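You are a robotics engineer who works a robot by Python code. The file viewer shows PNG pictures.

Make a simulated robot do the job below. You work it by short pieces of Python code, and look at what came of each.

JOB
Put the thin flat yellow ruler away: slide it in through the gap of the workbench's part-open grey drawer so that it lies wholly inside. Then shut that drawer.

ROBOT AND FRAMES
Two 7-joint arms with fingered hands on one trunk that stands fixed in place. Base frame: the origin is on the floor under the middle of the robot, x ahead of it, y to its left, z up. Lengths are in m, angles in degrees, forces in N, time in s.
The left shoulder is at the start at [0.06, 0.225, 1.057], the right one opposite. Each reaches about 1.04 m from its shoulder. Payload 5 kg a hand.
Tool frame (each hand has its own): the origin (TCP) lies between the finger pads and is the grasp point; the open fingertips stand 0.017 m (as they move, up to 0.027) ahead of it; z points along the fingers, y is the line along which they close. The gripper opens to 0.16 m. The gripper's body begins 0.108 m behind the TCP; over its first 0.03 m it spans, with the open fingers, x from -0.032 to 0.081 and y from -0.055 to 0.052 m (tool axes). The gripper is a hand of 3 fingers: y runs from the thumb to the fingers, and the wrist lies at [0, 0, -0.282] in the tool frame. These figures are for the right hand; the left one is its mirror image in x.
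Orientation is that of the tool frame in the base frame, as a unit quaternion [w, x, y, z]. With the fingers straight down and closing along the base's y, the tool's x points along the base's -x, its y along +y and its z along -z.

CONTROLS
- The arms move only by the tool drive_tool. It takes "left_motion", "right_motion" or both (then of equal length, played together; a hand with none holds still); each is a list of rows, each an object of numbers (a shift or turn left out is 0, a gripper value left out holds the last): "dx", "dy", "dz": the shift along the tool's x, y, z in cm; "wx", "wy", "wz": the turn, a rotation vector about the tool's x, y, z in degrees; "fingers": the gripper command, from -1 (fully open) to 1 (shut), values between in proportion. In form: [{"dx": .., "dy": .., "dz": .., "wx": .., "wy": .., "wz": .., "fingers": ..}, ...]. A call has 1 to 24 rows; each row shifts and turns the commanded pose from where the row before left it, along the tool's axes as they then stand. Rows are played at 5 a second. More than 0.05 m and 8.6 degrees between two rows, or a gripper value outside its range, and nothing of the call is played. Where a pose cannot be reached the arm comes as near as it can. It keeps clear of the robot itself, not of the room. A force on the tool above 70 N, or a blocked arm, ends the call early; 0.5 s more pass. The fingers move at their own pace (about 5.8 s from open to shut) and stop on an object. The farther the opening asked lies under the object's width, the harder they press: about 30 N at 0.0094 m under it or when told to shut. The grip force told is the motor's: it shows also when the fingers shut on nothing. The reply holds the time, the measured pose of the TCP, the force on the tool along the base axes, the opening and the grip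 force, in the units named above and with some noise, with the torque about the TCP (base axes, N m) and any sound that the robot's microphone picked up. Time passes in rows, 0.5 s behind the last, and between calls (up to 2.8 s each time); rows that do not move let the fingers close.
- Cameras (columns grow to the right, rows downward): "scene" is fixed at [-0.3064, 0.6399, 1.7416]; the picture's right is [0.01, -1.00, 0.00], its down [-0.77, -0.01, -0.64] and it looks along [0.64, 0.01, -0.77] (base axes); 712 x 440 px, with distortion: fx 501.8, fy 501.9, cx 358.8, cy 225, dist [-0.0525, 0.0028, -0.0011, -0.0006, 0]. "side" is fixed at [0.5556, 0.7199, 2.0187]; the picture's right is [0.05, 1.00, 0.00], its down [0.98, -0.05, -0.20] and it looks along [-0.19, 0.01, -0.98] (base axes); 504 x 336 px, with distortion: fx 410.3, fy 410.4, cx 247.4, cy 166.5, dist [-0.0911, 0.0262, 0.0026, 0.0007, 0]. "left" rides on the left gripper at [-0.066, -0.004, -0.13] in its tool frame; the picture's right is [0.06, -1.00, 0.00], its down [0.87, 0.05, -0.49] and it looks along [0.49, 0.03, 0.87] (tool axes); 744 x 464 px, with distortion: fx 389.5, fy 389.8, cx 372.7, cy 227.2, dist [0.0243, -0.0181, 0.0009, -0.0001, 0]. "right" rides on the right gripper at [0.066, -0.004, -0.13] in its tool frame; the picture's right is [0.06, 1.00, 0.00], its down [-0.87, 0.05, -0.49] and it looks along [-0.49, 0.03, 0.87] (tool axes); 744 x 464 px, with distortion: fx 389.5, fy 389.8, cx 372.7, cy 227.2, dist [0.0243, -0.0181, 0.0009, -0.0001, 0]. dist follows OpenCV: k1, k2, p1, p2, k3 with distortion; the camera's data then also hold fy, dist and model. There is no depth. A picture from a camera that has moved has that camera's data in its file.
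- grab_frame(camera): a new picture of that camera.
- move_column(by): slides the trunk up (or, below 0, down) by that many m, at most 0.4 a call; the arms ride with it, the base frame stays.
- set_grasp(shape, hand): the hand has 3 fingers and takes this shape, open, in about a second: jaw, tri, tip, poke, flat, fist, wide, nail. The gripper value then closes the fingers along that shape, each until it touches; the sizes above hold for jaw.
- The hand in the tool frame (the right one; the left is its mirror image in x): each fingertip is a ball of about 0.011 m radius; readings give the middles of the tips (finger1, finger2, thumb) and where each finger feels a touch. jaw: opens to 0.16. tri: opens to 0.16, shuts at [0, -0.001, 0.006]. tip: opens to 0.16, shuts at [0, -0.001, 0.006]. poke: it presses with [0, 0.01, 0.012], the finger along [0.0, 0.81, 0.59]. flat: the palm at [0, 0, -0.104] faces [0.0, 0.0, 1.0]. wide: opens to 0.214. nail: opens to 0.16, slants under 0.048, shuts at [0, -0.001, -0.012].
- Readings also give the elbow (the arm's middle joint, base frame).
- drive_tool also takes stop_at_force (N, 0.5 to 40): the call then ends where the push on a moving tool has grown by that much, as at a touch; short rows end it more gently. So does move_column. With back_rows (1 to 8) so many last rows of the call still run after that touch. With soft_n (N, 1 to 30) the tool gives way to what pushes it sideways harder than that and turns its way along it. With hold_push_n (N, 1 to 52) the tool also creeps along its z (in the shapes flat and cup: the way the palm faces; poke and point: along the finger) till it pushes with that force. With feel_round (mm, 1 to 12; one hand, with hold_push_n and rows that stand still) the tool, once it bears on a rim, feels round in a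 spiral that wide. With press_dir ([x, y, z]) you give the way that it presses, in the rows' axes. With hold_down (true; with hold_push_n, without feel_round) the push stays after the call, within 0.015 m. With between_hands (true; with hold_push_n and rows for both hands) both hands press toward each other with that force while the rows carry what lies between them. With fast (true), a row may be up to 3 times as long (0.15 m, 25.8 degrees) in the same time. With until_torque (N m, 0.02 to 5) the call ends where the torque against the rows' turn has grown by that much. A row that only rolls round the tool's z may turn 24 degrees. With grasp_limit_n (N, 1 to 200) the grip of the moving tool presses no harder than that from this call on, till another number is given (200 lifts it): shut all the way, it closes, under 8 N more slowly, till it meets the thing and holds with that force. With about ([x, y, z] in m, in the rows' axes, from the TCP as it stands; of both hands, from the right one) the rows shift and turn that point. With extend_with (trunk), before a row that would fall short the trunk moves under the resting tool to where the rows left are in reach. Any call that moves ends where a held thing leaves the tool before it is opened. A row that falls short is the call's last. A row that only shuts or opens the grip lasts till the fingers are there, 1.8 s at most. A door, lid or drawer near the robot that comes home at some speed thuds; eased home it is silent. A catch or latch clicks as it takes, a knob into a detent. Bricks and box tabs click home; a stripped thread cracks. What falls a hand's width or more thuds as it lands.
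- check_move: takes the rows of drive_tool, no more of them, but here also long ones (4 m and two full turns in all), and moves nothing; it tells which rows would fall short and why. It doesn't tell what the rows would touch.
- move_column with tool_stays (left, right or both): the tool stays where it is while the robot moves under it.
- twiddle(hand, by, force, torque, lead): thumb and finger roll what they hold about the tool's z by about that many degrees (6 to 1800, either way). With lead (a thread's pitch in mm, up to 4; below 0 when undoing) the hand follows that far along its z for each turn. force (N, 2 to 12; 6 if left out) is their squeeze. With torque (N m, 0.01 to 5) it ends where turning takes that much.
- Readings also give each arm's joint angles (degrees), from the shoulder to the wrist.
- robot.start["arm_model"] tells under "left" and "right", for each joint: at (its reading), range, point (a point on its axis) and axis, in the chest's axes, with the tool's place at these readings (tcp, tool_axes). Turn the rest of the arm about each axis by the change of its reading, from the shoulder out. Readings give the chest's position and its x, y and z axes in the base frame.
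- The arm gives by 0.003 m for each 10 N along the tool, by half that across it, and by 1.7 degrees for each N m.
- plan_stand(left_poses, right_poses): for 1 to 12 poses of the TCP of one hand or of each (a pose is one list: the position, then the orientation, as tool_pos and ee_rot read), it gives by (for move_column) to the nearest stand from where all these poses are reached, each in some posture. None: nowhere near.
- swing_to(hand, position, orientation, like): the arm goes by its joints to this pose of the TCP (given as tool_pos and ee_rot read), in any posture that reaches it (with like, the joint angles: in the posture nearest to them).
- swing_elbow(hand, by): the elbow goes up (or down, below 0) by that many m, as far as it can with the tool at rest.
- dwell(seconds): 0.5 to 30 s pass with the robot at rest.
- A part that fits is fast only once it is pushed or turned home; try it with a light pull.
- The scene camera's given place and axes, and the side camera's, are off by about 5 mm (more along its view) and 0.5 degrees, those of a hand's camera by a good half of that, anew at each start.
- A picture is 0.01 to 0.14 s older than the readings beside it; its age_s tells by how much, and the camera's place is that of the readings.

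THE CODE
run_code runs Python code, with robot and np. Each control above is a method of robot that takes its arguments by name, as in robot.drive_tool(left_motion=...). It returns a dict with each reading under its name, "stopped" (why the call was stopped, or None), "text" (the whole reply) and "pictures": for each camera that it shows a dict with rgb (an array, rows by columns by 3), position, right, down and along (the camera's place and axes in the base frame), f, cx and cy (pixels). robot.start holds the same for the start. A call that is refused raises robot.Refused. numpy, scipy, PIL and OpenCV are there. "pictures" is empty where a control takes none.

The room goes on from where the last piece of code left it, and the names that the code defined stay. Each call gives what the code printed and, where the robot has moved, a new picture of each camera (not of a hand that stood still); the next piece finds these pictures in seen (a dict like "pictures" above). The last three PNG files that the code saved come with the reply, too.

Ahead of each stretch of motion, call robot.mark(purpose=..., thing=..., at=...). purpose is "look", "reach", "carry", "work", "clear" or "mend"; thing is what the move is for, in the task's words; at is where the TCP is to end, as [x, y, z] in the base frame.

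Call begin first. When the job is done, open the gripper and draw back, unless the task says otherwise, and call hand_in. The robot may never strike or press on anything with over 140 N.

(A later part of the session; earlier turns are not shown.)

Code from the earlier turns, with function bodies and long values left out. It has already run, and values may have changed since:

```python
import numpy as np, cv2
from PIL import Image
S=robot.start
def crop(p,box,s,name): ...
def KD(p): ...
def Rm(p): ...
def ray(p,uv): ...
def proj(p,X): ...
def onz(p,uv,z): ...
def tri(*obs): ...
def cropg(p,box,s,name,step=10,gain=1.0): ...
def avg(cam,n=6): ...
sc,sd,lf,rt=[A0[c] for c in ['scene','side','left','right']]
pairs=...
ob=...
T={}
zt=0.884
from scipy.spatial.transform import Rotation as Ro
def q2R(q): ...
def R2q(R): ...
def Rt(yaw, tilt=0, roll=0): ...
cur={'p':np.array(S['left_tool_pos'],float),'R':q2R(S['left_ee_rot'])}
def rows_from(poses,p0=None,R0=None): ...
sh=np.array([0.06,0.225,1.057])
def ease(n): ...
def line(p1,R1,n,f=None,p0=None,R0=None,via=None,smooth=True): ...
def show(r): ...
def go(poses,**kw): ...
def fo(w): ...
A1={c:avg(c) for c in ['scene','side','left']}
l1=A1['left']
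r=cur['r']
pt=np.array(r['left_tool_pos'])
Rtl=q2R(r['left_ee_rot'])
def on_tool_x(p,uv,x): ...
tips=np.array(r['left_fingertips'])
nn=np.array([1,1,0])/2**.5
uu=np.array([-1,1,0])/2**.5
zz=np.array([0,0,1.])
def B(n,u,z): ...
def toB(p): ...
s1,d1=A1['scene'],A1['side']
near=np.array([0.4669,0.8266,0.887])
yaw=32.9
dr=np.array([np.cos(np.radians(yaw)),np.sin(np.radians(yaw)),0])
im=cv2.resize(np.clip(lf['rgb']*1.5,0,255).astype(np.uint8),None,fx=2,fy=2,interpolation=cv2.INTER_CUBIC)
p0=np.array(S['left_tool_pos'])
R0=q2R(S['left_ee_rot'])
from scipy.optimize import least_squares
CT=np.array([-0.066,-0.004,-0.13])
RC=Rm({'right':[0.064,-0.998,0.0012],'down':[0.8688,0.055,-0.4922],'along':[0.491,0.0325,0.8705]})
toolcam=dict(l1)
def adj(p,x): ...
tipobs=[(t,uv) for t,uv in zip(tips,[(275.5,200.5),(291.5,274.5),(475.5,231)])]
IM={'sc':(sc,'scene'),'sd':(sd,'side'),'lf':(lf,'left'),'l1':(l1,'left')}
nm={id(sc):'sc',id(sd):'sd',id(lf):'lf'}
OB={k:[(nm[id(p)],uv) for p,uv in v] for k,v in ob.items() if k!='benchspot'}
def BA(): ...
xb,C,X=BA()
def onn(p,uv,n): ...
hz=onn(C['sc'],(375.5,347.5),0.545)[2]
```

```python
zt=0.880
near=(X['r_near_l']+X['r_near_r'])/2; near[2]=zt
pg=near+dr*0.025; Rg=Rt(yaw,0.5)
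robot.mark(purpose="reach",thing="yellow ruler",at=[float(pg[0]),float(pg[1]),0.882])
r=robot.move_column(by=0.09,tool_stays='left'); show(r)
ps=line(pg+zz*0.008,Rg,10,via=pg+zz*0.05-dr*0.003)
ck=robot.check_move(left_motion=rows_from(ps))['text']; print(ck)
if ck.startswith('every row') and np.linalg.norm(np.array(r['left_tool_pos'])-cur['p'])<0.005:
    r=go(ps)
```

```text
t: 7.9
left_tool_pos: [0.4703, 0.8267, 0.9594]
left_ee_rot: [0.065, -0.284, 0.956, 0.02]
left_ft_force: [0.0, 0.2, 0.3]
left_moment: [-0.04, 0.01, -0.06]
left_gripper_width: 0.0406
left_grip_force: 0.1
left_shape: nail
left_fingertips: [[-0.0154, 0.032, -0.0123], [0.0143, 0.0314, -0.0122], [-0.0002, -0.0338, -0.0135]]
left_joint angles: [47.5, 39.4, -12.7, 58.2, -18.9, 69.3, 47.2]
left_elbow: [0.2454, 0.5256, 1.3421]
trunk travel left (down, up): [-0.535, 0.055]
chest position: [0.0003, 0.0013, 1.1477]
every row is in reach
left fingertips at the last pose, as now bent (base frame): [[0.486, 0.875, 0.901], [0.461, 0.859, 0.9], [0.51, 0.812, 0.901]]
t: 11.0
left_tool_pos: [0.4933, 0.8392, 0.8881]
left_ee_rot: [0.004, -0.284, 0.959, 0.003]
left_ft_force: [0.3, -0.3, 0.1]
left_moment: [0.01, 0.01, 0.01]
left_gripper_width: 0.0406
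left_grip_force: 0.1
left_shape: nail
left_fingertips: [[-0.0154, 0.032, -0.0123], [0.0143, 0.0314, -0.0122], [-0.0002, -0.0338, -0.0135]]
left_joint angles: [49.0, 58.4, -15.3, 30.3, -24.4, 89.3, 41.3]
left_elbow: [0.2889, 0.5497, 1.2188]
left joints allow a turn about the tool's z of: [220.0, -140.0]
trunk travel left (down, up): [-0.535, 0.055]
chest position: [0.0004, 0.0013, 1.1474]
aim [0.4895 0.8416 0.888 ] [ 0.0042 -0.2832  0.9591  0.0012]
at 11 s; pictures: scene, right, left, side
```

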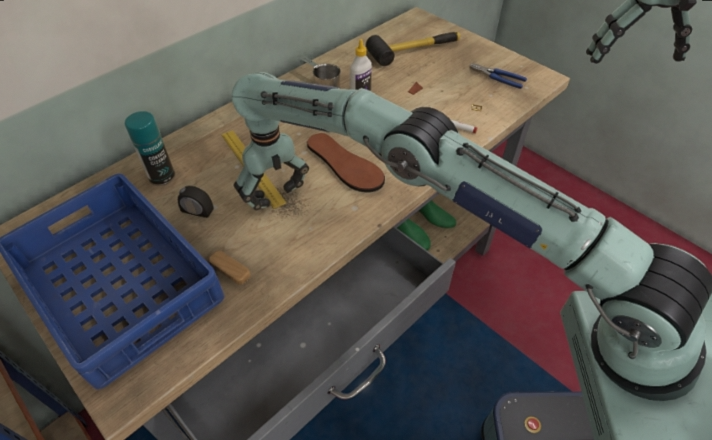

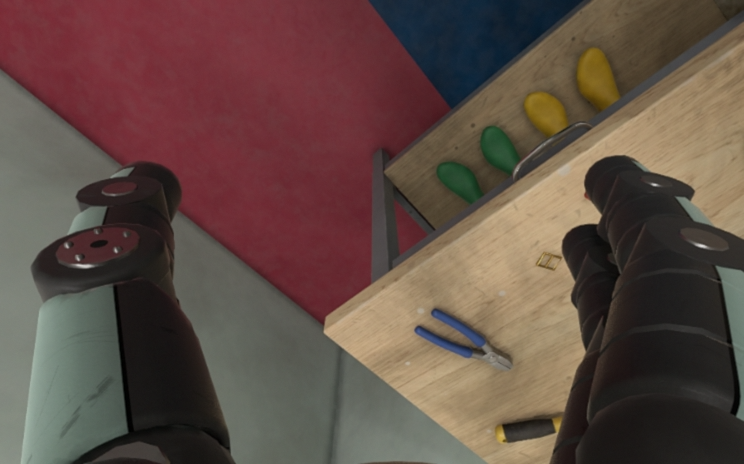

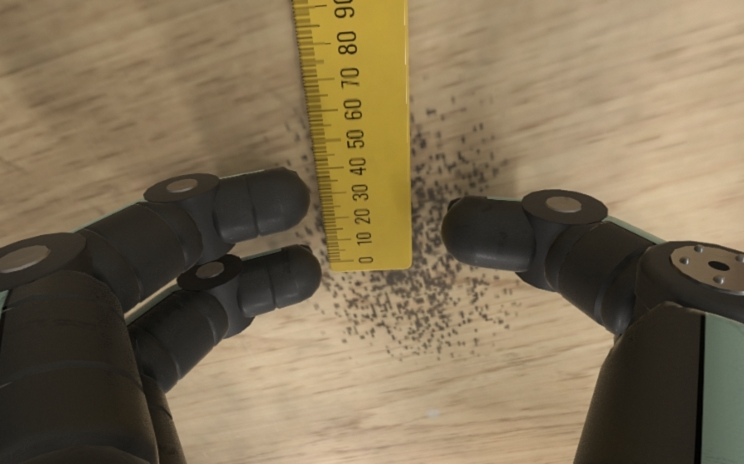

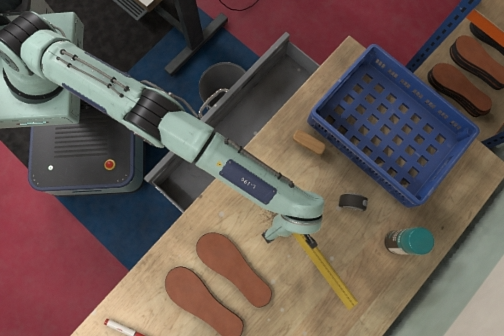

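```python
l2=avg('left'); tc=adj(toolcam,xb[12:18])
def ymask(p):
    a=p['rgb'].astype(float); return (a[...,0]-a[...,2])/(a.sum(-1)+1)
def edges(p,vs,thr=0.29):
    m=ymask(p); out=[]
    for v in vs:
        i=np.where(m[v,200:560]>thr)[0]+200
        if len(i): out.append((v,i.min()-.5,i.max()+.5))
    return out
for z in [0.003,0.005,0.007]:
    print(z,[ (onz(tc,(a,v),z)[:2].round(4).tolist(),onz(tc,(b,v),z)[:2].round(4).tolist()) for v,a,b in edges(l2,[3,100,180,260])], onz(tc,(372,270),z))
cropg(l2,(250,0,520,320),4,'a.png',gain=1.3)
```

```text
0.003 [([-0.0706, 0.0199], [-0.0686, -0.0119]), ([-0.0434, 0.0199], [-0.0414, -0.0118]), ([-0.0154, 0.0198], [-0.0135, -0.0119]), ([0.0197, 0.0151], [0.0214, -0.012])] [0.0254 0.0031 0.003 ]
0.005 [([-0.0707, 0.0203], [-0.0686, -0.012]), ([-0.043, 0.0203], [-0.041, -0.012]), ([-0.0146, 0.0201], [-0.0126, -0.012]), ([0.0211, 0.0153], [0.0228, -0.0121])] [0.0268 0.0032 0.005 ]
0.007 [([-0.0707, 0.0207], [-0.0686, -0.0121]), ([-0.0427, 0.0207], [-0.0406, -0.0121]), ([-0.0138, 0.0205], [-0.0118, -0.0122]), ([0.0224, 0.0156], [0.0241, -0.0123])] [0.0283 0.0033 0.007 ]
at 11 s; pictures: a.png
```

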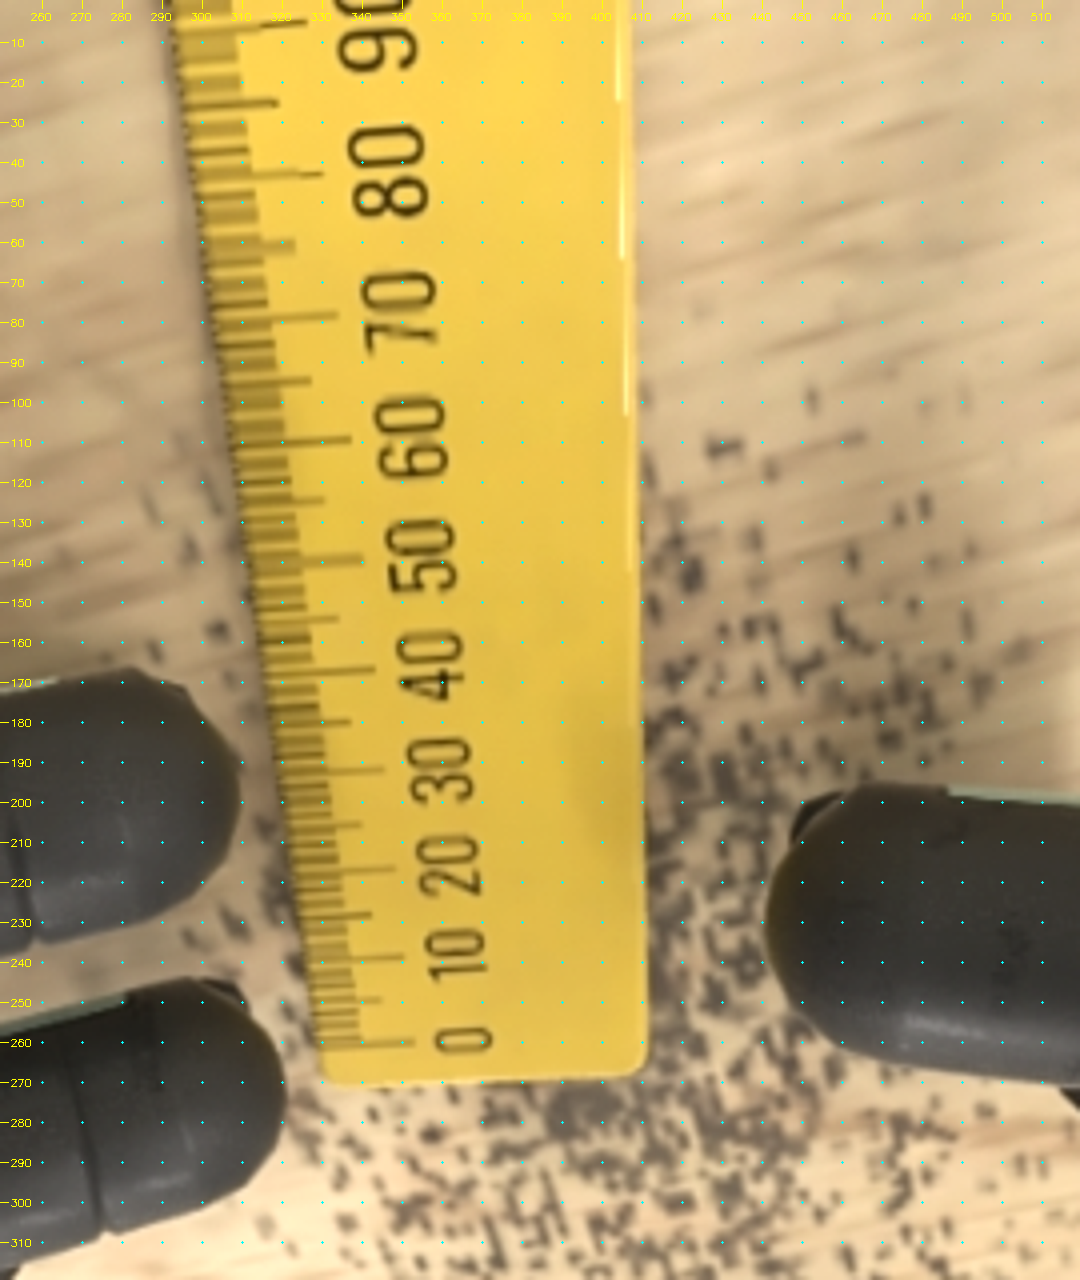

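```python
p1=cur['p']+cur['R'][:,1]*0.0046-zz*0.004
r=go(line(p1,Rt(yaw,0.3),2))
r=robot.drive_tool(left_motion=[{}]*6,hold_push_n=3); show(r)
Image.fromarray(robot.grab_frame(camera='left')['pictures']['left']['rgb']).save('a.png')
if r['left_ft_force'][2]>2:
    r=robot.drive_tool(left_motion=[{'fingers':1}]*4,hold_push_n=3,grasp_limit_n=5); show(r)
cur['r']=r
```

```text
t: 11.7
left_tool_pos: [0.4898, 0.8434, 0.8833]
left_ee_rot: [0.004, -0.284, 0.959, 0.003]
left_ft_force: [0.5, 0.6, -0.1]
left_moment: [-0.02, 0.06, -0.02]
left_gripper_width: 0.0406
left_grip_force: 0.1
left_shape: nail
left_fingertips: [[-0.0154, 0.032, -0.0123], [0.0143, 0.0314, -0.0122], [-0.0002, -0.0338, -0.0135]]
left_joint angles: [49.6, 59.5, -15.4, 28.3, -24.5, 90.4, 40.5]
left_elbow: [0.2894, 0.5524, 1.2123]
left joints allow a turn about the tool's z of: [220.0, -140.0]
trunk travel left (down, up): [-0.535, 0.055]
chest position: [0.0004, 0.0015, 1.1474]
aim [0.487  0.8455 0.884 ] [ 0.0025 -0.2832  0.9591  0.0007]
t: 13.2
left_tool_pos: [0.4892, 0.844, 0.8781]
left_ee_rot: [0.004, -0.284, 0.959, 0.003]
left_ft_force: [-0.5, 0.1, 2.1]
left_mean force: [0.13, -0.24, 0.64]
left_moment: [0.05, 0.03, 0.01]
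left_gripper_width: 0.0404
left_grip_force: 0.1
left_shape: nail
left_fingertips: [[-0.0154, 0.032, -0.0123], [0.0146, 0.0306, -0.012], [-0.0002, -0.0338, -0.0135]]
left_touch: [[-0.009, 0.0265, -0.001], [0.0208, 0.025, -0.001], -]
left_joint angles: [49.7, 59.8, -15.3, 28.5, -24.3, 89.6, 40.9]
left_elbow: [0.2897, 0.5524, 1.2084]
left joints allow a turn about the tool's z of: [220.0, -140.0]
trunk travel left (down, up): [-0.535, 0.055]
chest position: [0.0003, 0.0011, 1.1474]
t: 15.2
left_tool_pos: [0.4894, 0.8437, 0.8778]
left_ee_rot: [0.004, -0.284, 0.959, 0.003]
left_ft_force: [0.7, 0.4, 2.9]
left_mean force: [-0.08, -0.21, 2.88]
left_moment: [-0.02, 0.03, -0.02]
left_gripper_width: 0.0262
left_grip_force: 5.3
left_shape: nail
left_fingertips: [[-0.015, 0.0221, -0.0125], [0.0151, 0.0231, -0.0118], [0.0009, -0.0261, -0.0123]]
left_touch: [[-0.0161, 0.016, -0.0026], [0.0153, 0.0163, -0.0041], [0.0013, -0.0207, -0.0021]]
left_joint angles: [49.7, 59.8, -15.3, 28.4, -24.3, 89.7, 40.8]
left_elbow: [0.2897, 0.5524, 1.2084]
left joints allow a turn about the tool's z of: [220.0, -140.0]
trunk travel left (down, up): [-0.535, 0.055]
chest position: [0.0002, 0.001, 1.1474]
at 15 s; pictures: scene, left, side, a.png
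```

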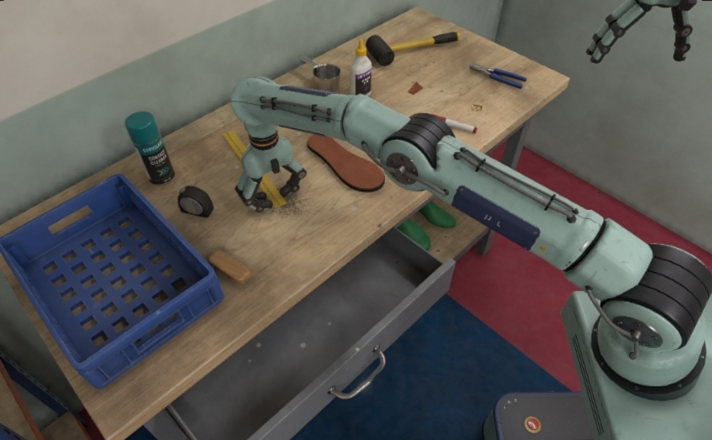

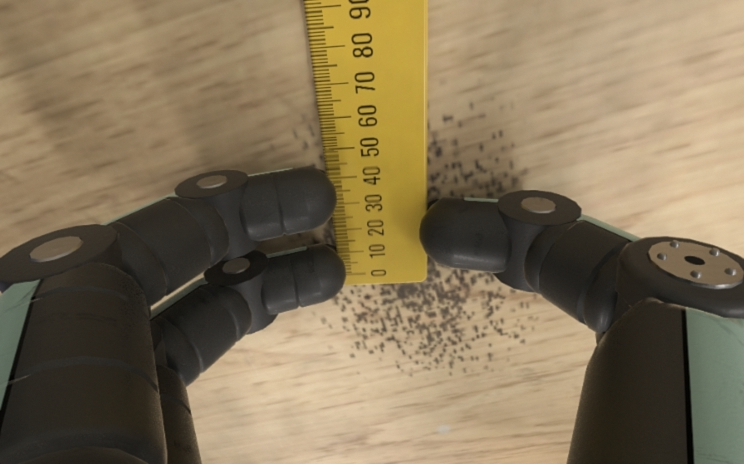

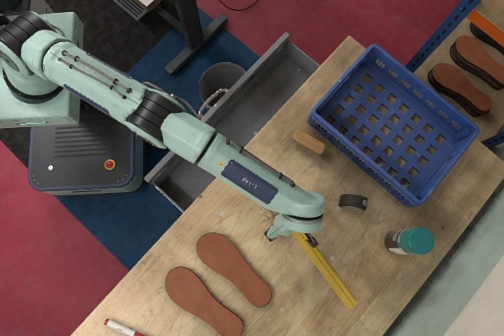

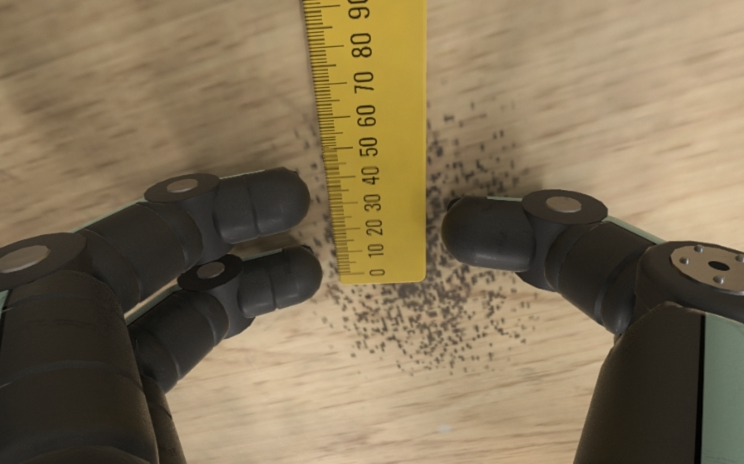

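```python
cur['p']=np.array([0.4893,0.8438,0.8778]); cur['R']=q2R(r['left_ee_rot'])
l3=avg('left',3)
robot.mark(purpose="carry",thing="yellow ruler",at=[float(v) for v in B(0.42,0.42,0.95)])
ps=[(cur['p'].copy(),cur['R'],1)]*2+[(cur['p']+zz*0.008*i,cur['R'],1) for i in (1,2,3)]
r=go(ps,grasp_limit_n=10)
```

```text
t: 16.7
left_tool_pos: [0.4916, 0.844, 0.9003]
left_ee_rot: [0.004, -0.284, 0.959, 0.003]
left_ft_force: [-0.1, -0.1, -0.1]
left_moment: [-0.01, 0.01, -0.01]
left_gripper_width: 0.0249
left_grip_force: 10.1
left_shape: nail
left_fingertips: [[-0.015, 0.0221, -0.0125], [0.0151, 0.0231, -0.0118], [0.0009, -0.0261, -0.0123]]
left_touch: [[-0.0143, 0.0159, -0.0019], [0.0155, 0.0156, -0.0031], [0.0001, -0.0177, -0.0024]]
left_joint angles: [49.2, 58.6, -15.8, 27.7, -25.1, 92.4, 39.7]
left_elbow: [0.2873, 0.5474, 1.2138]
left joints allow a turn about the tool's z of: [210.0, -140.0]
trunk travel left (down, up): [-0.535, 0.055]
chest position: [0.0003, 0.0012, 1.1474]
aim [0.4893 0.8438 0.9018] [ 0.004  -0.2839  0.9588  0.003 ]
at 17 s; pictures: scene, left, side
```

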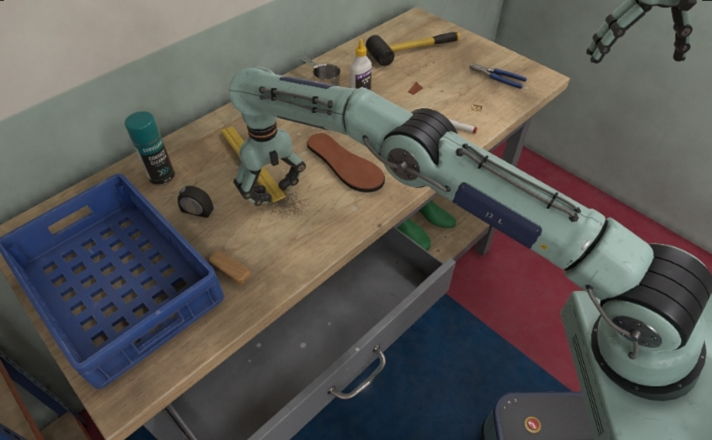

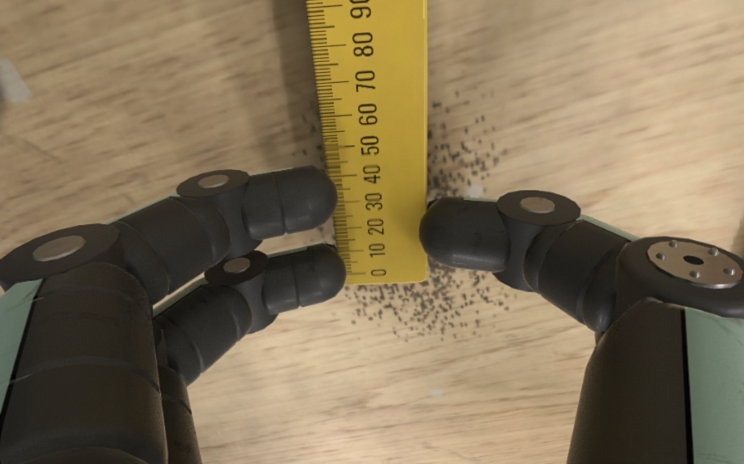

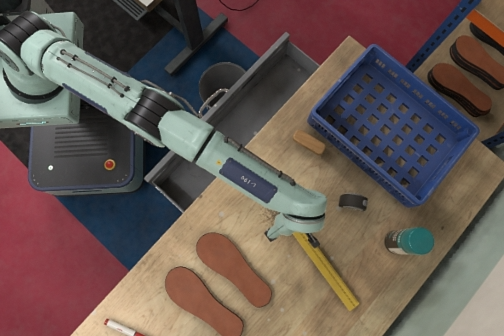

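```python
A2={c:avg(c) for c in ['scene','side','left']}
cropg(A2['scene'],(200,110,330,230),8,'a.png',gain=1.3)
cropg(A2['side'],(255,190,385,320),8,'b.png',gain=1.3)
print(edges(l3,[3,100,150]),edges(A2['left'],[3,100,150]))
cropg(sd,(95,110,225,210),8,'c.png',gain=1.5)
```

```text
[(3, np.float64(304.5), np.float64(422.5)), (100, np.float64(324.5), np.float64(421.5)), (150, np.float64(324.5), np.float64(422.5))] [(3, np.float64(304.5), np.float64(421.5)), (100, np.float64(317.5), np.float64(422.5)), (150, np.float64(324.5), np.float64(423.5))]
at 17 s; pictures: a.png, b.png, c.png
```

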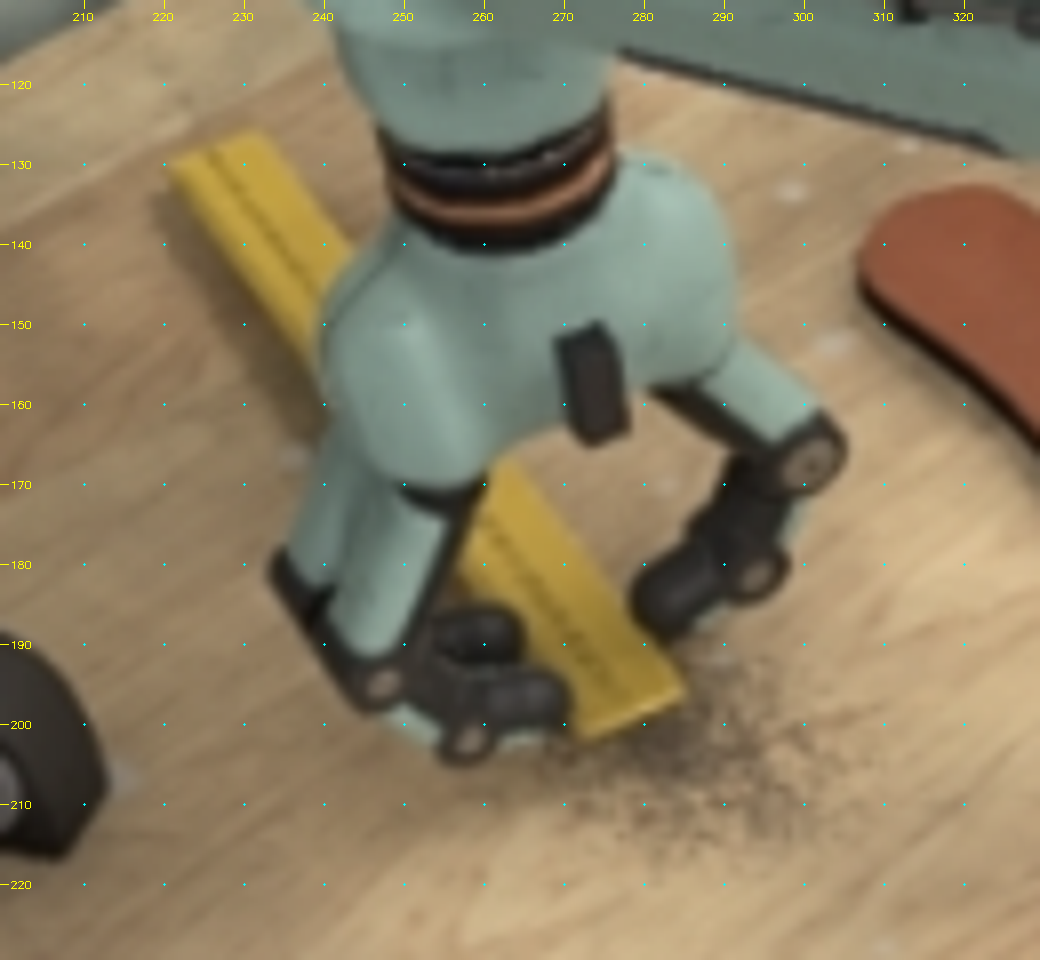

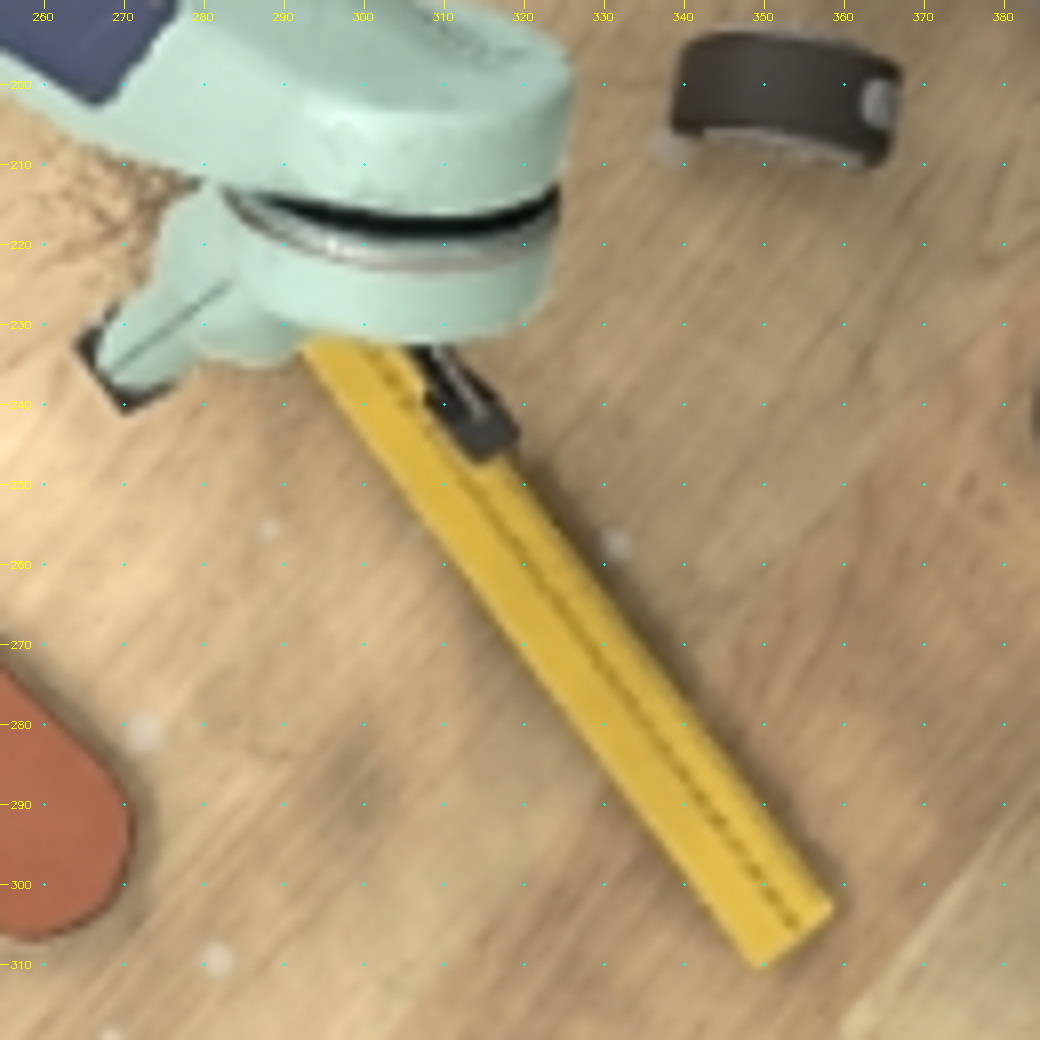

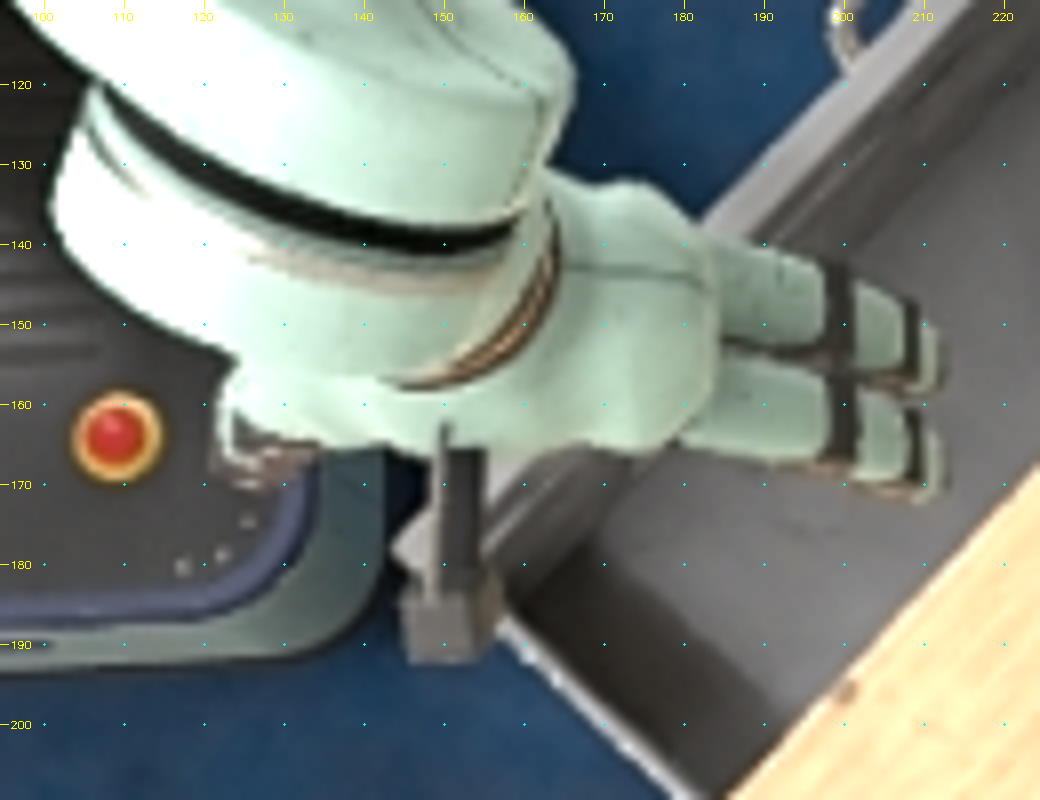

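```python
from scipy.interpolate import PchipInterpolator, CubicSpline
r=cur['r']; ptc=np.array(r['left_tool_pos']); Rc=q2R(r['left_ee_rot'])
for a,b in [((220.3,129.8),(359,303)),((232.2,125.3),(349.5,310.3)),((272.3,202),None)]:
    if b: Xf,e=tri((C['sc'],a),(C['sd'],b)); print(Xf,e,Rc.T@(Xf-ptc))
print('table corner',tri((C['lf'],(463,400)),(C['sd'],(150,11))))
SAG=0.007
def handpts(ruler=True,sag=None):
    sag=SAG if sag is None else sag
    P=[];L=[]
    def add(p,rad,l): P.append(list(p)+[rad]); L.append(l)
    if ruler:
        for x in np.linspace(0.026,-0.286,60):
            for y in (-0.018,0.016): add((x,y,-0.0015+sag*(-x/0.285)),0.0015,'ruler')
    for x,sg in [(-0.015,1),(0.015,1),(0,-1)]:
        ch=np.array([(0.025,-0.0123),(0.055,-0.027),(0.073,-0.061),(0.04,-0.115)])
        for a,b in zip(ch[:-1],ch[1:]):
            for t in np.linspace(0,1,6): q=a+(b-a)*t; add((x,sg*q[0],q[1]),0.0115 if q[1]>-0.02 else 0.0135,'finger')
    for x in np.linspace(-0.083,-0.055,4):
        for y in (-0.018,0.01):
            for z in np.linspace(-0.158,-0.122,6): add((x,y,z),0,'cam')
    for x in (-0.035,0.035):
        for y in (-0.057,0.057):
            for z in np.linspace(-0.2,-0.104,14): add((x,y,z),0,'body')
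    for z in np.linspace(-0.25,-0.29,3): add((0,0,z),0.06,'wrist')
    return np.array(P),L
def clear(p,R,ruler=True,shift=0,sag=None):
    P,L=handpts(ruler,sag); W=p+P[:,:3]@R.T; n=W@nn; z=W[:,2]; out={}
    for k,(n0,n1,z0,z1) in {'top':(0.708,1.4,0.84,0.88),'rail':(0.77,1.4,0.815,0.84),'front':(0.547+shift,0.5625+shift,0.72,0.8365),'wall':(0.56+shift,0.568+shift,0.72,0.815),'floor':(0.56+shift,1.2,0.7,0.726)}.items():
        d=np.hypot(np.maximum(0,np.maximum(n0-n,n-n1)),np.maximum(0,np.maximum(z0-z,z-z1)))-P[:,3]
        out[k]=(round(float(d.min()),3),L[d.argmin()])
    return out
def spline(keys,N,f=None):
    K=np.array(keys,float); w=np.array([1,1,1,0.004,0.005])
    s=np.r_[0,np.cumsum(np.linalg.norm(np.diff(K,axis=0)*w,axis=1))]; I=PchipInterpolator(s/s[-1],K)
    t=np.arange(N)+.5; v=np.minimum(1,np.minimum(t,N-t)/min(4,N/2)); e=np.cumsum(v)/v.sum()
    return [(B(*k[:3]),Rt(k[3],k[4]),f) for k in I(e)]
def report(ps,**kw):
    for p,R,_ in ps: print(toB(p).round(3),toB(p+R@np.array([-0.285,0,SAG])).round(3),clear(p,R,**kw))
b0=toB(cur['p'])
psA=spline([list(b0)+[33,0.4],[0.80,0.28,0.925,36,0],[0.56,0.35,0.945,42,-4],[0.425,0.377,0.945,45,-8],[0.405,0.377,0.938,45,-14],[0.42,0.377,0.925,45,-21]],24)
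report(psA)
psB=spline([[0.42,0.377,0.925,45,-21],[0.52,0.377,0.882,45,-20],[0.595,0.377,0.855,45,-17],[0.612,0.377,0.825,45,-12],[0.612,0.377,0.775,45,-3]],20)
print();report(psB)
print();report(spline([[0.612,0.377,0.775,45,-3],[0.612,0.377,0.735,45,1],[0.612,0.377,0.725,45,1.2]],6))
print(robot.check_move(left_motion=rows_from(psA))['text'])
print(robot.check_move(left_motion=rows_from(psA[2::3]+psB[1::2]+[(B(0.612,0.377,0.725),Rt(45,1))]))['text'])
```

```text
5 0.922] [1.105 0.227 0.916] {'top': (0.036, 'ruler'), 'rail': (0.076, 'ruler'), 'front': (0.247, 'ruler'), 'wall': (0.25, 'ruler'), 'floor': (0.19, 'ruler')}
[0.794 0.281 0.926] [1.076 0.238 0.919] {'top': (0.039, 'ruler'), 'rail': (0.079, 'ruler'), 'front': (0.221, 'ruler'), 'wall': (0.226, 'ruler'), 'floor': (0.193, 'ruler')}
[0.764 0.289 0.929] [1.047 0.249 0.921] {'top': (0.041, 'ruler'), 'rail': (0.081, 'ruler'), 'front': (0.196, 'ruler'), 'wall': (0.203, 'ruler'), 'floor': (0.195, 'ruler')}
[0.735 0.298 0.933] [1.018 0.261 0.923] {'top': (0.043, 'ruler'), 'rail': (0.083, 'ruler'), 'front': (0.173, 'ruler'), 'wall': (0.182, 'ruler'), 'floor': (0.197, 'ruler')}
[0.706 0.307 0.936] [0.989 0.274 0.924] {'top': (0.044, 'ruler'), 'rail': (0.084, 'ruler'), 'front': (0.153, 'ruler'), 'wall': (0.164, 'ruler'), 'floor': (0.198, 'ruler')}
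[0.677 0.316 0.939] [0.96  0.287 0.924] {'top': (0.044, 'ruler'), 'rail': (0.084, 'ruler'), 'front': (0.135, 'ruler'), 'wall': (0.149, 'ruler'), 'floor': (0.198, 'ruler')}
[0.648 0.325 0.941] [0.931 0.3   0.924] {'top': (0.044, 'ruler'), 'rail': (0.084, 'ruler'), 'front': (0.121, 'ruler'), 'wall': (0.138, 'ruler'), 'floor': (0.198, 'ruler')}
[0.618 0.334 0.943] [0.902 0.312 0.923] {'top': (0.043, 'ruler'), 'rail': (0.083, 'ruler'), 'front': (0.112, 'ruler'), 'wall': (0.132, 'ruler'), 'floor': (0.197, 'ruler')}
[0.589 0.343 0.945] [0.872 0.324 0.921] {'top': (0.041, 'ruler'), 'rail': (0.081, 'ruler'), 'front': (0.11, 'ruler'), 'wall': (0.131, 'ruler'), 'floor': (0.195, 'ruler')}
[0.559 0.35  0.945] [0.843 0.335 0.918] {'top': (0.038, 'ruler'), 'rail': (0.078, 'ruler'), 'front': (0.108, 'ruler'), 'wall': (0.129, 'ruler'), 'floor': (0.192, 'ruler')}
[0.528 0.358 0.945] [0.811 0.347 0.915] {'top': (0.035, 'ruler'), 'rail': (0.075, 'ruler'), 'front': (0.104, 'ruler'), 'wall': (0.125, 'ruler'), 'floor': (0.189, 'ruler')}
[0.495 0.366 0.945] [0.778 0.359 0.912] {'top': (0.032, 'ruler'), 'rail': (0.072, 'ruler'), 'front': (0.1, 'ruler'), 'wall': (0.121, 'ruler'), 'floor': (0.186, 'ruler')}
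[0.464 0.372 0.945] [0.746 0.37  0.908] {'top': (0.028, 'ruler'), 'rail': (0.072, 'ruler'), 'front': (0.095, 'ruler'), 'wall': (0.115, 'ruler'), 'floor': (0.182, 'ruler')}
[0.436 0.376 0.945] [0.718 0.376 0.902] {'top': (0.022, 'ruler'), 'rail': (0.08, 'ruler'), 'front': (0.088, 'ruler'), 'wall': (0.109, 'ruler'), 'floor': (0.176, 'ruler')}
[0.414 0.377 0.943] [0.694 0.377 0.887] {'top': (0.014, 'ruler'), 'rail': (0.088, 'ruler'), 'front': (0.076, 'ruler'), 'wall': (0.096, 'ruler'), 'floor': (0.161, 'ruler')}
[0.405 0.377 0.937] [0.679 0.377 0.856] {'top': (0.026, 'ruler'), 'rail': (0.09, 'ruler'), 'front': (0.052, 'ruler'), 'wall': (0.071, 'ruler'), 'floor': (0.13, 'ruler')}
[0.41  0.377 0.931] [0.679 0.377 0.835] {'top': (0.027, 'ruler'), 'rail': (0.089, 'ruler'), 'front': (0.037, 'ruler'), 'wall': (0.056, 'ruler'), 'floor': (0.108, 'ruler')}
[0.417 0.377 0.926] [0.682 0.377 0.821] {'top': (0.029, 'ruler'), 'rail': (0.085, 'ruler'), 'front': (0.03, 'ruler'), 'wall': (0.048, 'ruler'), 'floor': (0.095, 'ruler')}
[0.42  0.377 0.925] [0.684 0.377 0.816] {'top': (0.031, 'ruler'), 'rail': (0.083, 'ruler'), 'front': (0.028, 'ruler'), 'wall': (0.045, 'ruler'), 'floor': (0.09, 'ruler')}

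[0.422 0.377 0.924] [0.686 0.377 0.815] {'top': (0.03, 'ruler'), 'rail': (0.081, 'ruler'), 'front': (0.027, 'ruler'), 'wall': (0.045, 'ruler'), 'floor': (0.089, 'ruler')}
[0.429 0.377 0.921] [0.692 0.377 0.812] {'top': (0.029, 'ruler'), 'rail': (0.075, 'ruler'), 'front': (0.027, 'ruler'), 'wall': (0.045, 'ruler'), 'floor': (0.086, 'ruler')}
[0.439 0.377 0.916] [0.703 0.377 0.808] {'top': (0.029, 'ruler'), 'rail': (0.064, 'ruler'), 'front': (0.027, 'ruler'), 'wall': (0.045, 'ruler'), 'floor': (0.081, 'ruler')}
[0.454 0.377 0.909] [0.718 0.377 0.801] {'top': (0.029, 'ruler'), 'rail': (0.05, 'ruler'), 'front': (0.026, 'ruler'), 'wall': (0.044, 'ruler'), 'floor': (0.075, 'ruler')}
[0.472 0.377 0.902] [0.736 0.377 0.795] {'top': (0.029, 'ruler'), 'rail': (0.037, 'ruler'), 'front': (0.026, 'ruler'), 'wall': (0.044, 'ruler'), 'floor': (0.068, 'ruler')}
[0.489 0.377 0.895] [0.753 0.377 0.788] {'top': (0.028, 'ruler'), 'rail': (0.028, 'ruler'), 'front': (0.026, 'ruler'), 'wall': (0.044, 'ruler'), 'floor': (0.062, 'ruler')}
[0.506 0.377 0.888] [0.771 0.377 0.782] {'top': (0.027, 'ruler'), 'rail': (0.027, 'ruler'), 'front': (0.027, 'ruler'), 'wall': (0.045, 'ruler'), 'floor': (0.056, 'ruler')}
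[0.523 0.377 0.881] [0.789 0.377 0.777] {'top': (0.026, 'ruler'), 'rail': (0.026, 'ruler'), 'front': (0.027, 'ruler'), 'wall': (0.045, 'ruler'), 'floor': (0.051, 'ruler')}
[0.542 0.377 0.875] [0.809 0.377 0.773] {'top': (0.024, 'ruler'), 'rail': (0.022, 'ruler'), 'front': (0.029, 'ruler'), 'wall': (0.047, 'ruler'), 'floor': (0.047, 'ruler')}
[0.562 0.377 0.869] [0.829 0.377 0.77 ] {'top': (0.02, 'ruler'), 'rail': (0.018, 'ruler'), 'front': (0.031, 'ruler'), 'wall': (0.049, 'ruler'), 'floor': (0.044, 'ruler')}
[0.58  0.377 0.864] [0.848 0.377 0.768] {'top': (0.018, 'ruler'), 'rail': (0.015, 'ruler'), 'front': (0.031, 'ruler'), 'wall': (0.05, 'ruler'), 'floor': (0.042, 'ruler')}
[0.594 0.377 0.856] [0.864 0.377 0.765] {'top': (0.018, 'ruler'), 'rail': (0.014, 'ruler'), 'front': (0.029, 'ruler'), 'wall': (0.047, 'ruler'), 'floor': (0.039, 'ruler')}
[0.604 0.377 0.845] [0.877 0.377 0.762] {'top': (0.022, 'ruler'), 'rail': (0.017, 'ruler'), 'front': (0.023, 'ruler'), 'wall': (0.039, 'ruler'), 'floor': (0.036, 'ruler')}
[0.611 0.377 0.831] [0.887 0.377 0.76 ] {'top': (0.03, 'ruler'), 'rail': (0.021, 'ruler'), 'front': (0.022, 'ruler'), 'wall': (0.028, 'ruler'), 'floor': (0.034, 'ruler')}
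[0.612 0.377 0.817] [0.891 0.377 0.758] {'top': (0.04, 'ruler'), 'rail': (0.028, 'ruler'), 'front': (0.023, 'ruler'), 'wall': (0.019, 'ruler'), 'floor': (0.031, 'ruler')}
[0.612 0.377 0.803] [0.893 0.377 0.756] {'top': (0.032, 'cam'), 'rail': (0.035, 'ruler'), 'front': (0.023, 'ruler'), 'wall': (0.017, 'ruler'), 'floor': (0.03, 'ruler')}
[0.612 0.377 0.791] [0.895 0.377 0.754] {'top': (0.024, 'cam'), 'rail': (0.041, 'ruler'), 'front': (0.022, 'ruler'), 'wall': (0.017, 'ruler'), 'floor': (0.028, 'ruler')}
[0.612 0.377 0.782] [0.896 0.377 0.754] {'top': (0.018, 'cam'), 'rail': (0.045, 'ruler'), 'front': (0.022, 'ruler'), 'wall': (0.017, 'ruler'), 'floor': (0.028, 'ruler')}
[0.612 0.377 0.777] [0.896 0.377 0.753] {'top': (0.015, 'cam'), 'rail': (0.048, 'ruler'), 'front': (0.022, 'ruler'), 'wall': (0.017, 'ruler'), 'floor': (0.027, 'ruler')}
[0.612 0.377 0.775] [0.896 0.377 0.753] {'top': (0.014, 'cam'), 'rail': (0.049, 'ruler'), 'front': (0.022, 'finger'), 'wall': (0.017, 'finger'), 'floor': (0.027, 'ruler')}

[0.612 0.377 0.773] [0.896 0.377 0.753] {'top': (0.013, 'cam'), 'rail': (0.05, 'ruler'), 'front': (0.022, 'finger'), 'wall': (0.016, 'finger'), 'floor': (0.027, 'ruler')}
[0.612 0.377 0.765] [0.897 0.377 0.751] {'top': (0.011, 'cam'), 'rail': (0.055, 'ruler'), 'front': (0.022, 'finger'), 'wall': (0.016, 'finger'), 'floor': (0.025, 'ruler')}
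[0.612 0.377 0.751] [0.897 0.377 0.745] {'top': (0.013, 'cam'), 'rail': (0.064, 'ruler'), 'front': (0.021, 'finger'), 'wall': (0.015, 'finger'), 'floor': (0.019, 'ruler')}
[0.612 0.377 0.737] [0.897 0.377 0.735] {'top': (0.015, 'cam'), 'rail': (0.076, 'ruler'), 'front': (0.013, 'body'), 'wall': (0.014, 'finger'), 'floor': (0.009, 'ruler')}
[0.612 0.377 0.728] [0.897 0.377 0.727] {'top': (0.015, 'cam'), 'rail': (0.078, 'cam'), 'front': (0.012, 'body'), 'wall': (0.014, 'finger'), 'floor': (0.001, 'ruler')}
[0.612 0.377 0.725] [0.897 0.377 0.724] {'top': (0.016, 'cam'), 'rail': (0.078, 'cam'), 'front': (0.012, 'body'), 'wall': (0.014, 'finger'), 'floor': (-0.002, 'ruler')}
every row is in reach
left fingertips at the last pose, as now bent (base frame): [[0.028, 0.594, 0.931], [0.008, 0.574, 0.942], [0.053, 0.549, 0.938]]
every row is in reach
left fingertips at the last pose, as now bent (base frame): [[0.161, 0.726, 0.737], [0.139, 0.705, 0.737], [0.185, 0.681, 0.738]]
at 17 s; pictures: scene, side
```

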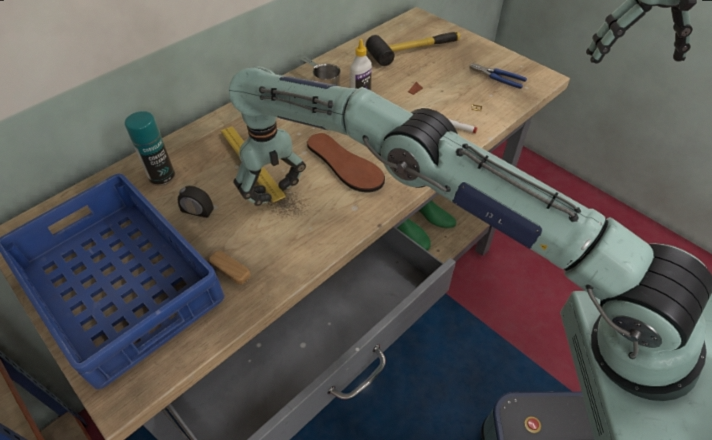

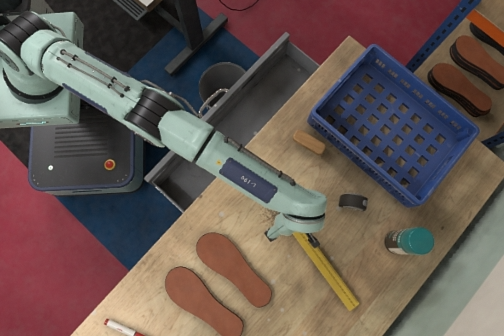

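```python
for a,b in [((220.3,129.8),(359,303)),((232.2,125.3),(349.5,310.3))]:
    Xf,e=tri((C['sc'],a),(C['sd'],b)); print(Xf,e,Rc.T@(Xf-ptc))
print('table corner',tri((C['lf'],(463,400)),(C['sd'],(150,11))))
psA1=spline([list(b0)+[33,0.4],[0.80,0.28,0.925,36,0],[0.56,0.35,0.95,42,-4]],19)
r=go(psA1)
```

```text
[0.7212 1.0099 0.8968] [0.0002, 0.0002] [-0.2829  0.0141  0.0062]
[0.7381 0.9818 0.8982] [0.001, 0.001] [-0.2818 -0.0187  0.0047]
table corner (array([-0.2699,  0.4167,  0.7299]), [0.0041, 0.0041])
t: 20.8
left_tool_pos: [0.149, 0.6444, 0.9497]
left_ee_rot: [-0.034, -0.355, 0.934, -0.015]
left_ft_force: [0.0, 0.5, -0.7]
left_moment: [-0.04, 0.03, -0.03]
left_gripper_width: 0.0249
left_grip_force: 9.7
left_shape: nail
left_fingertips: [[-0.0151, 0.023, -0.0101], [0.0151, 0.0231, -0.0118], [0.0009, -0.0261, -0.0123]]
left_touch: [[-0.0141, 0.0164, -0.001], [0.0149, 0.0157, -0.0021], [0.0004, -0.018, -0.0025]]
left_joint angles: [51.0, 6.6, -25.3, 118.6, -19.0, 46.4, 49.0]
left_elbow: [0.0969, 0.4261, 1.496]
left joints allow a turn about the tool's z of: [220.0, -260.0]
trunk travel left (down, up): [-0.535, 0.055]
chest position: [0.0004, 0.0014, 1.1474]
aim [0.1485 0.6435 0.95  ] [-0.0326 -0.3581  0.933  -0.0125]
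at 21 s; pictures: scene, left, side
```

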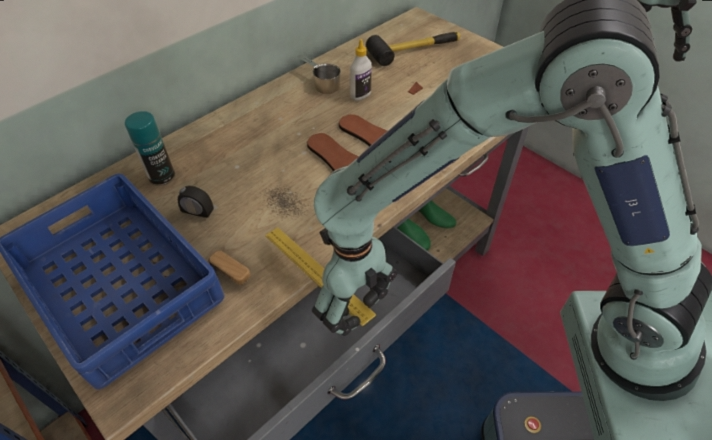

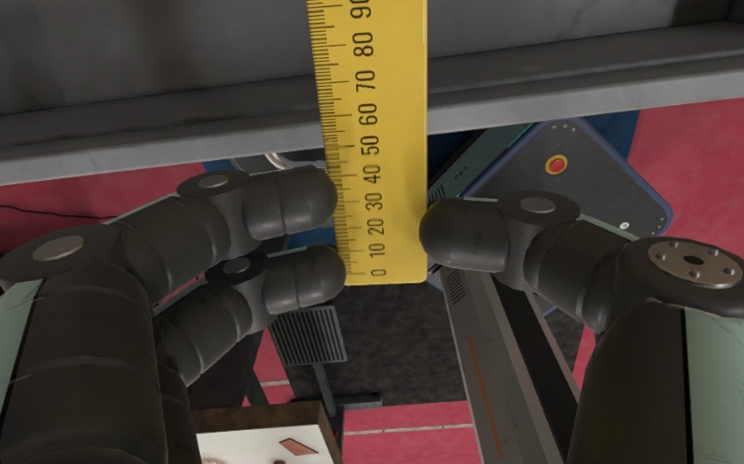

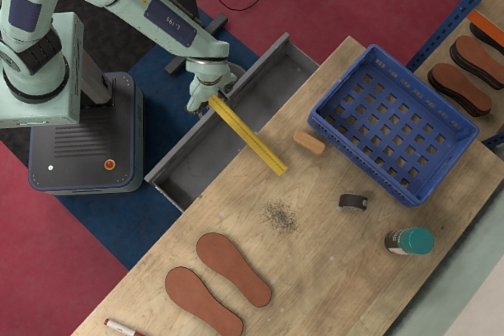

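```python
A3={c:avg(c,4) for c in ['scene','side','left']}
def overlay(A,r,boxes,s=7):
    p=np.array(r['left_tool_pos']); R=q2R(r['left_ee_rot'])
    Q=p+np.array([[0.026,0.015,-0.003],[0.026,-0.018,-0.003],[-0.283,-0.0187,0.0055],[-0.283,0.0141,0.0055]])@R.T
    for (c,k,fn),box in zip([('scene','sc','a.png'),('side','sd','b.png')],boxes):
        cropg(A[c],box,s,fn,gain=1.4); im=np.array(Image.open(fn))
        pts=(proj(C[k],Q)-box[:2]+.5)*s; cv2.polylines(im,[pts.astype(np.int32)],True,(255,0,0),1); Image.fromarray(im).save(fn)
overlay(A3,r,[(255,210,405,345),(170,55,305,185)])
c3=adj(A3['left'],xb[12:18])
for uv in [(0,185),(0,160),(700,102),(700,77)]: print(toB(onz(c3,uv,0.8365)))
print(tri((C['lf'],(463,400)),(c3,(322,400))))
for uv in [(195,410),(340,462)]: print(onz(c3,uv,0.73))
for uv in [(365,462),(585,462)]: print(onz(C['lf'],uv,0.73))
```

```text
[0.5467 0.6053 0.8365]
[0.5636 0.5937 0.8365]
[0.5474 0.1543 0.8365]
[0.5625 0.1592 0.8365]
(array([-0.2759,  0.4111,  0.723 ]), [0.0026, 0.0026])
[-0.4004  0.5574  0.73  ]
[-0.396   0.2895  0.73  ]
[-0.474  0.626  0.73 ]
[-0.5027  0.1246  0.73  ]
at 21 s; pictures: a.png, b.png
```

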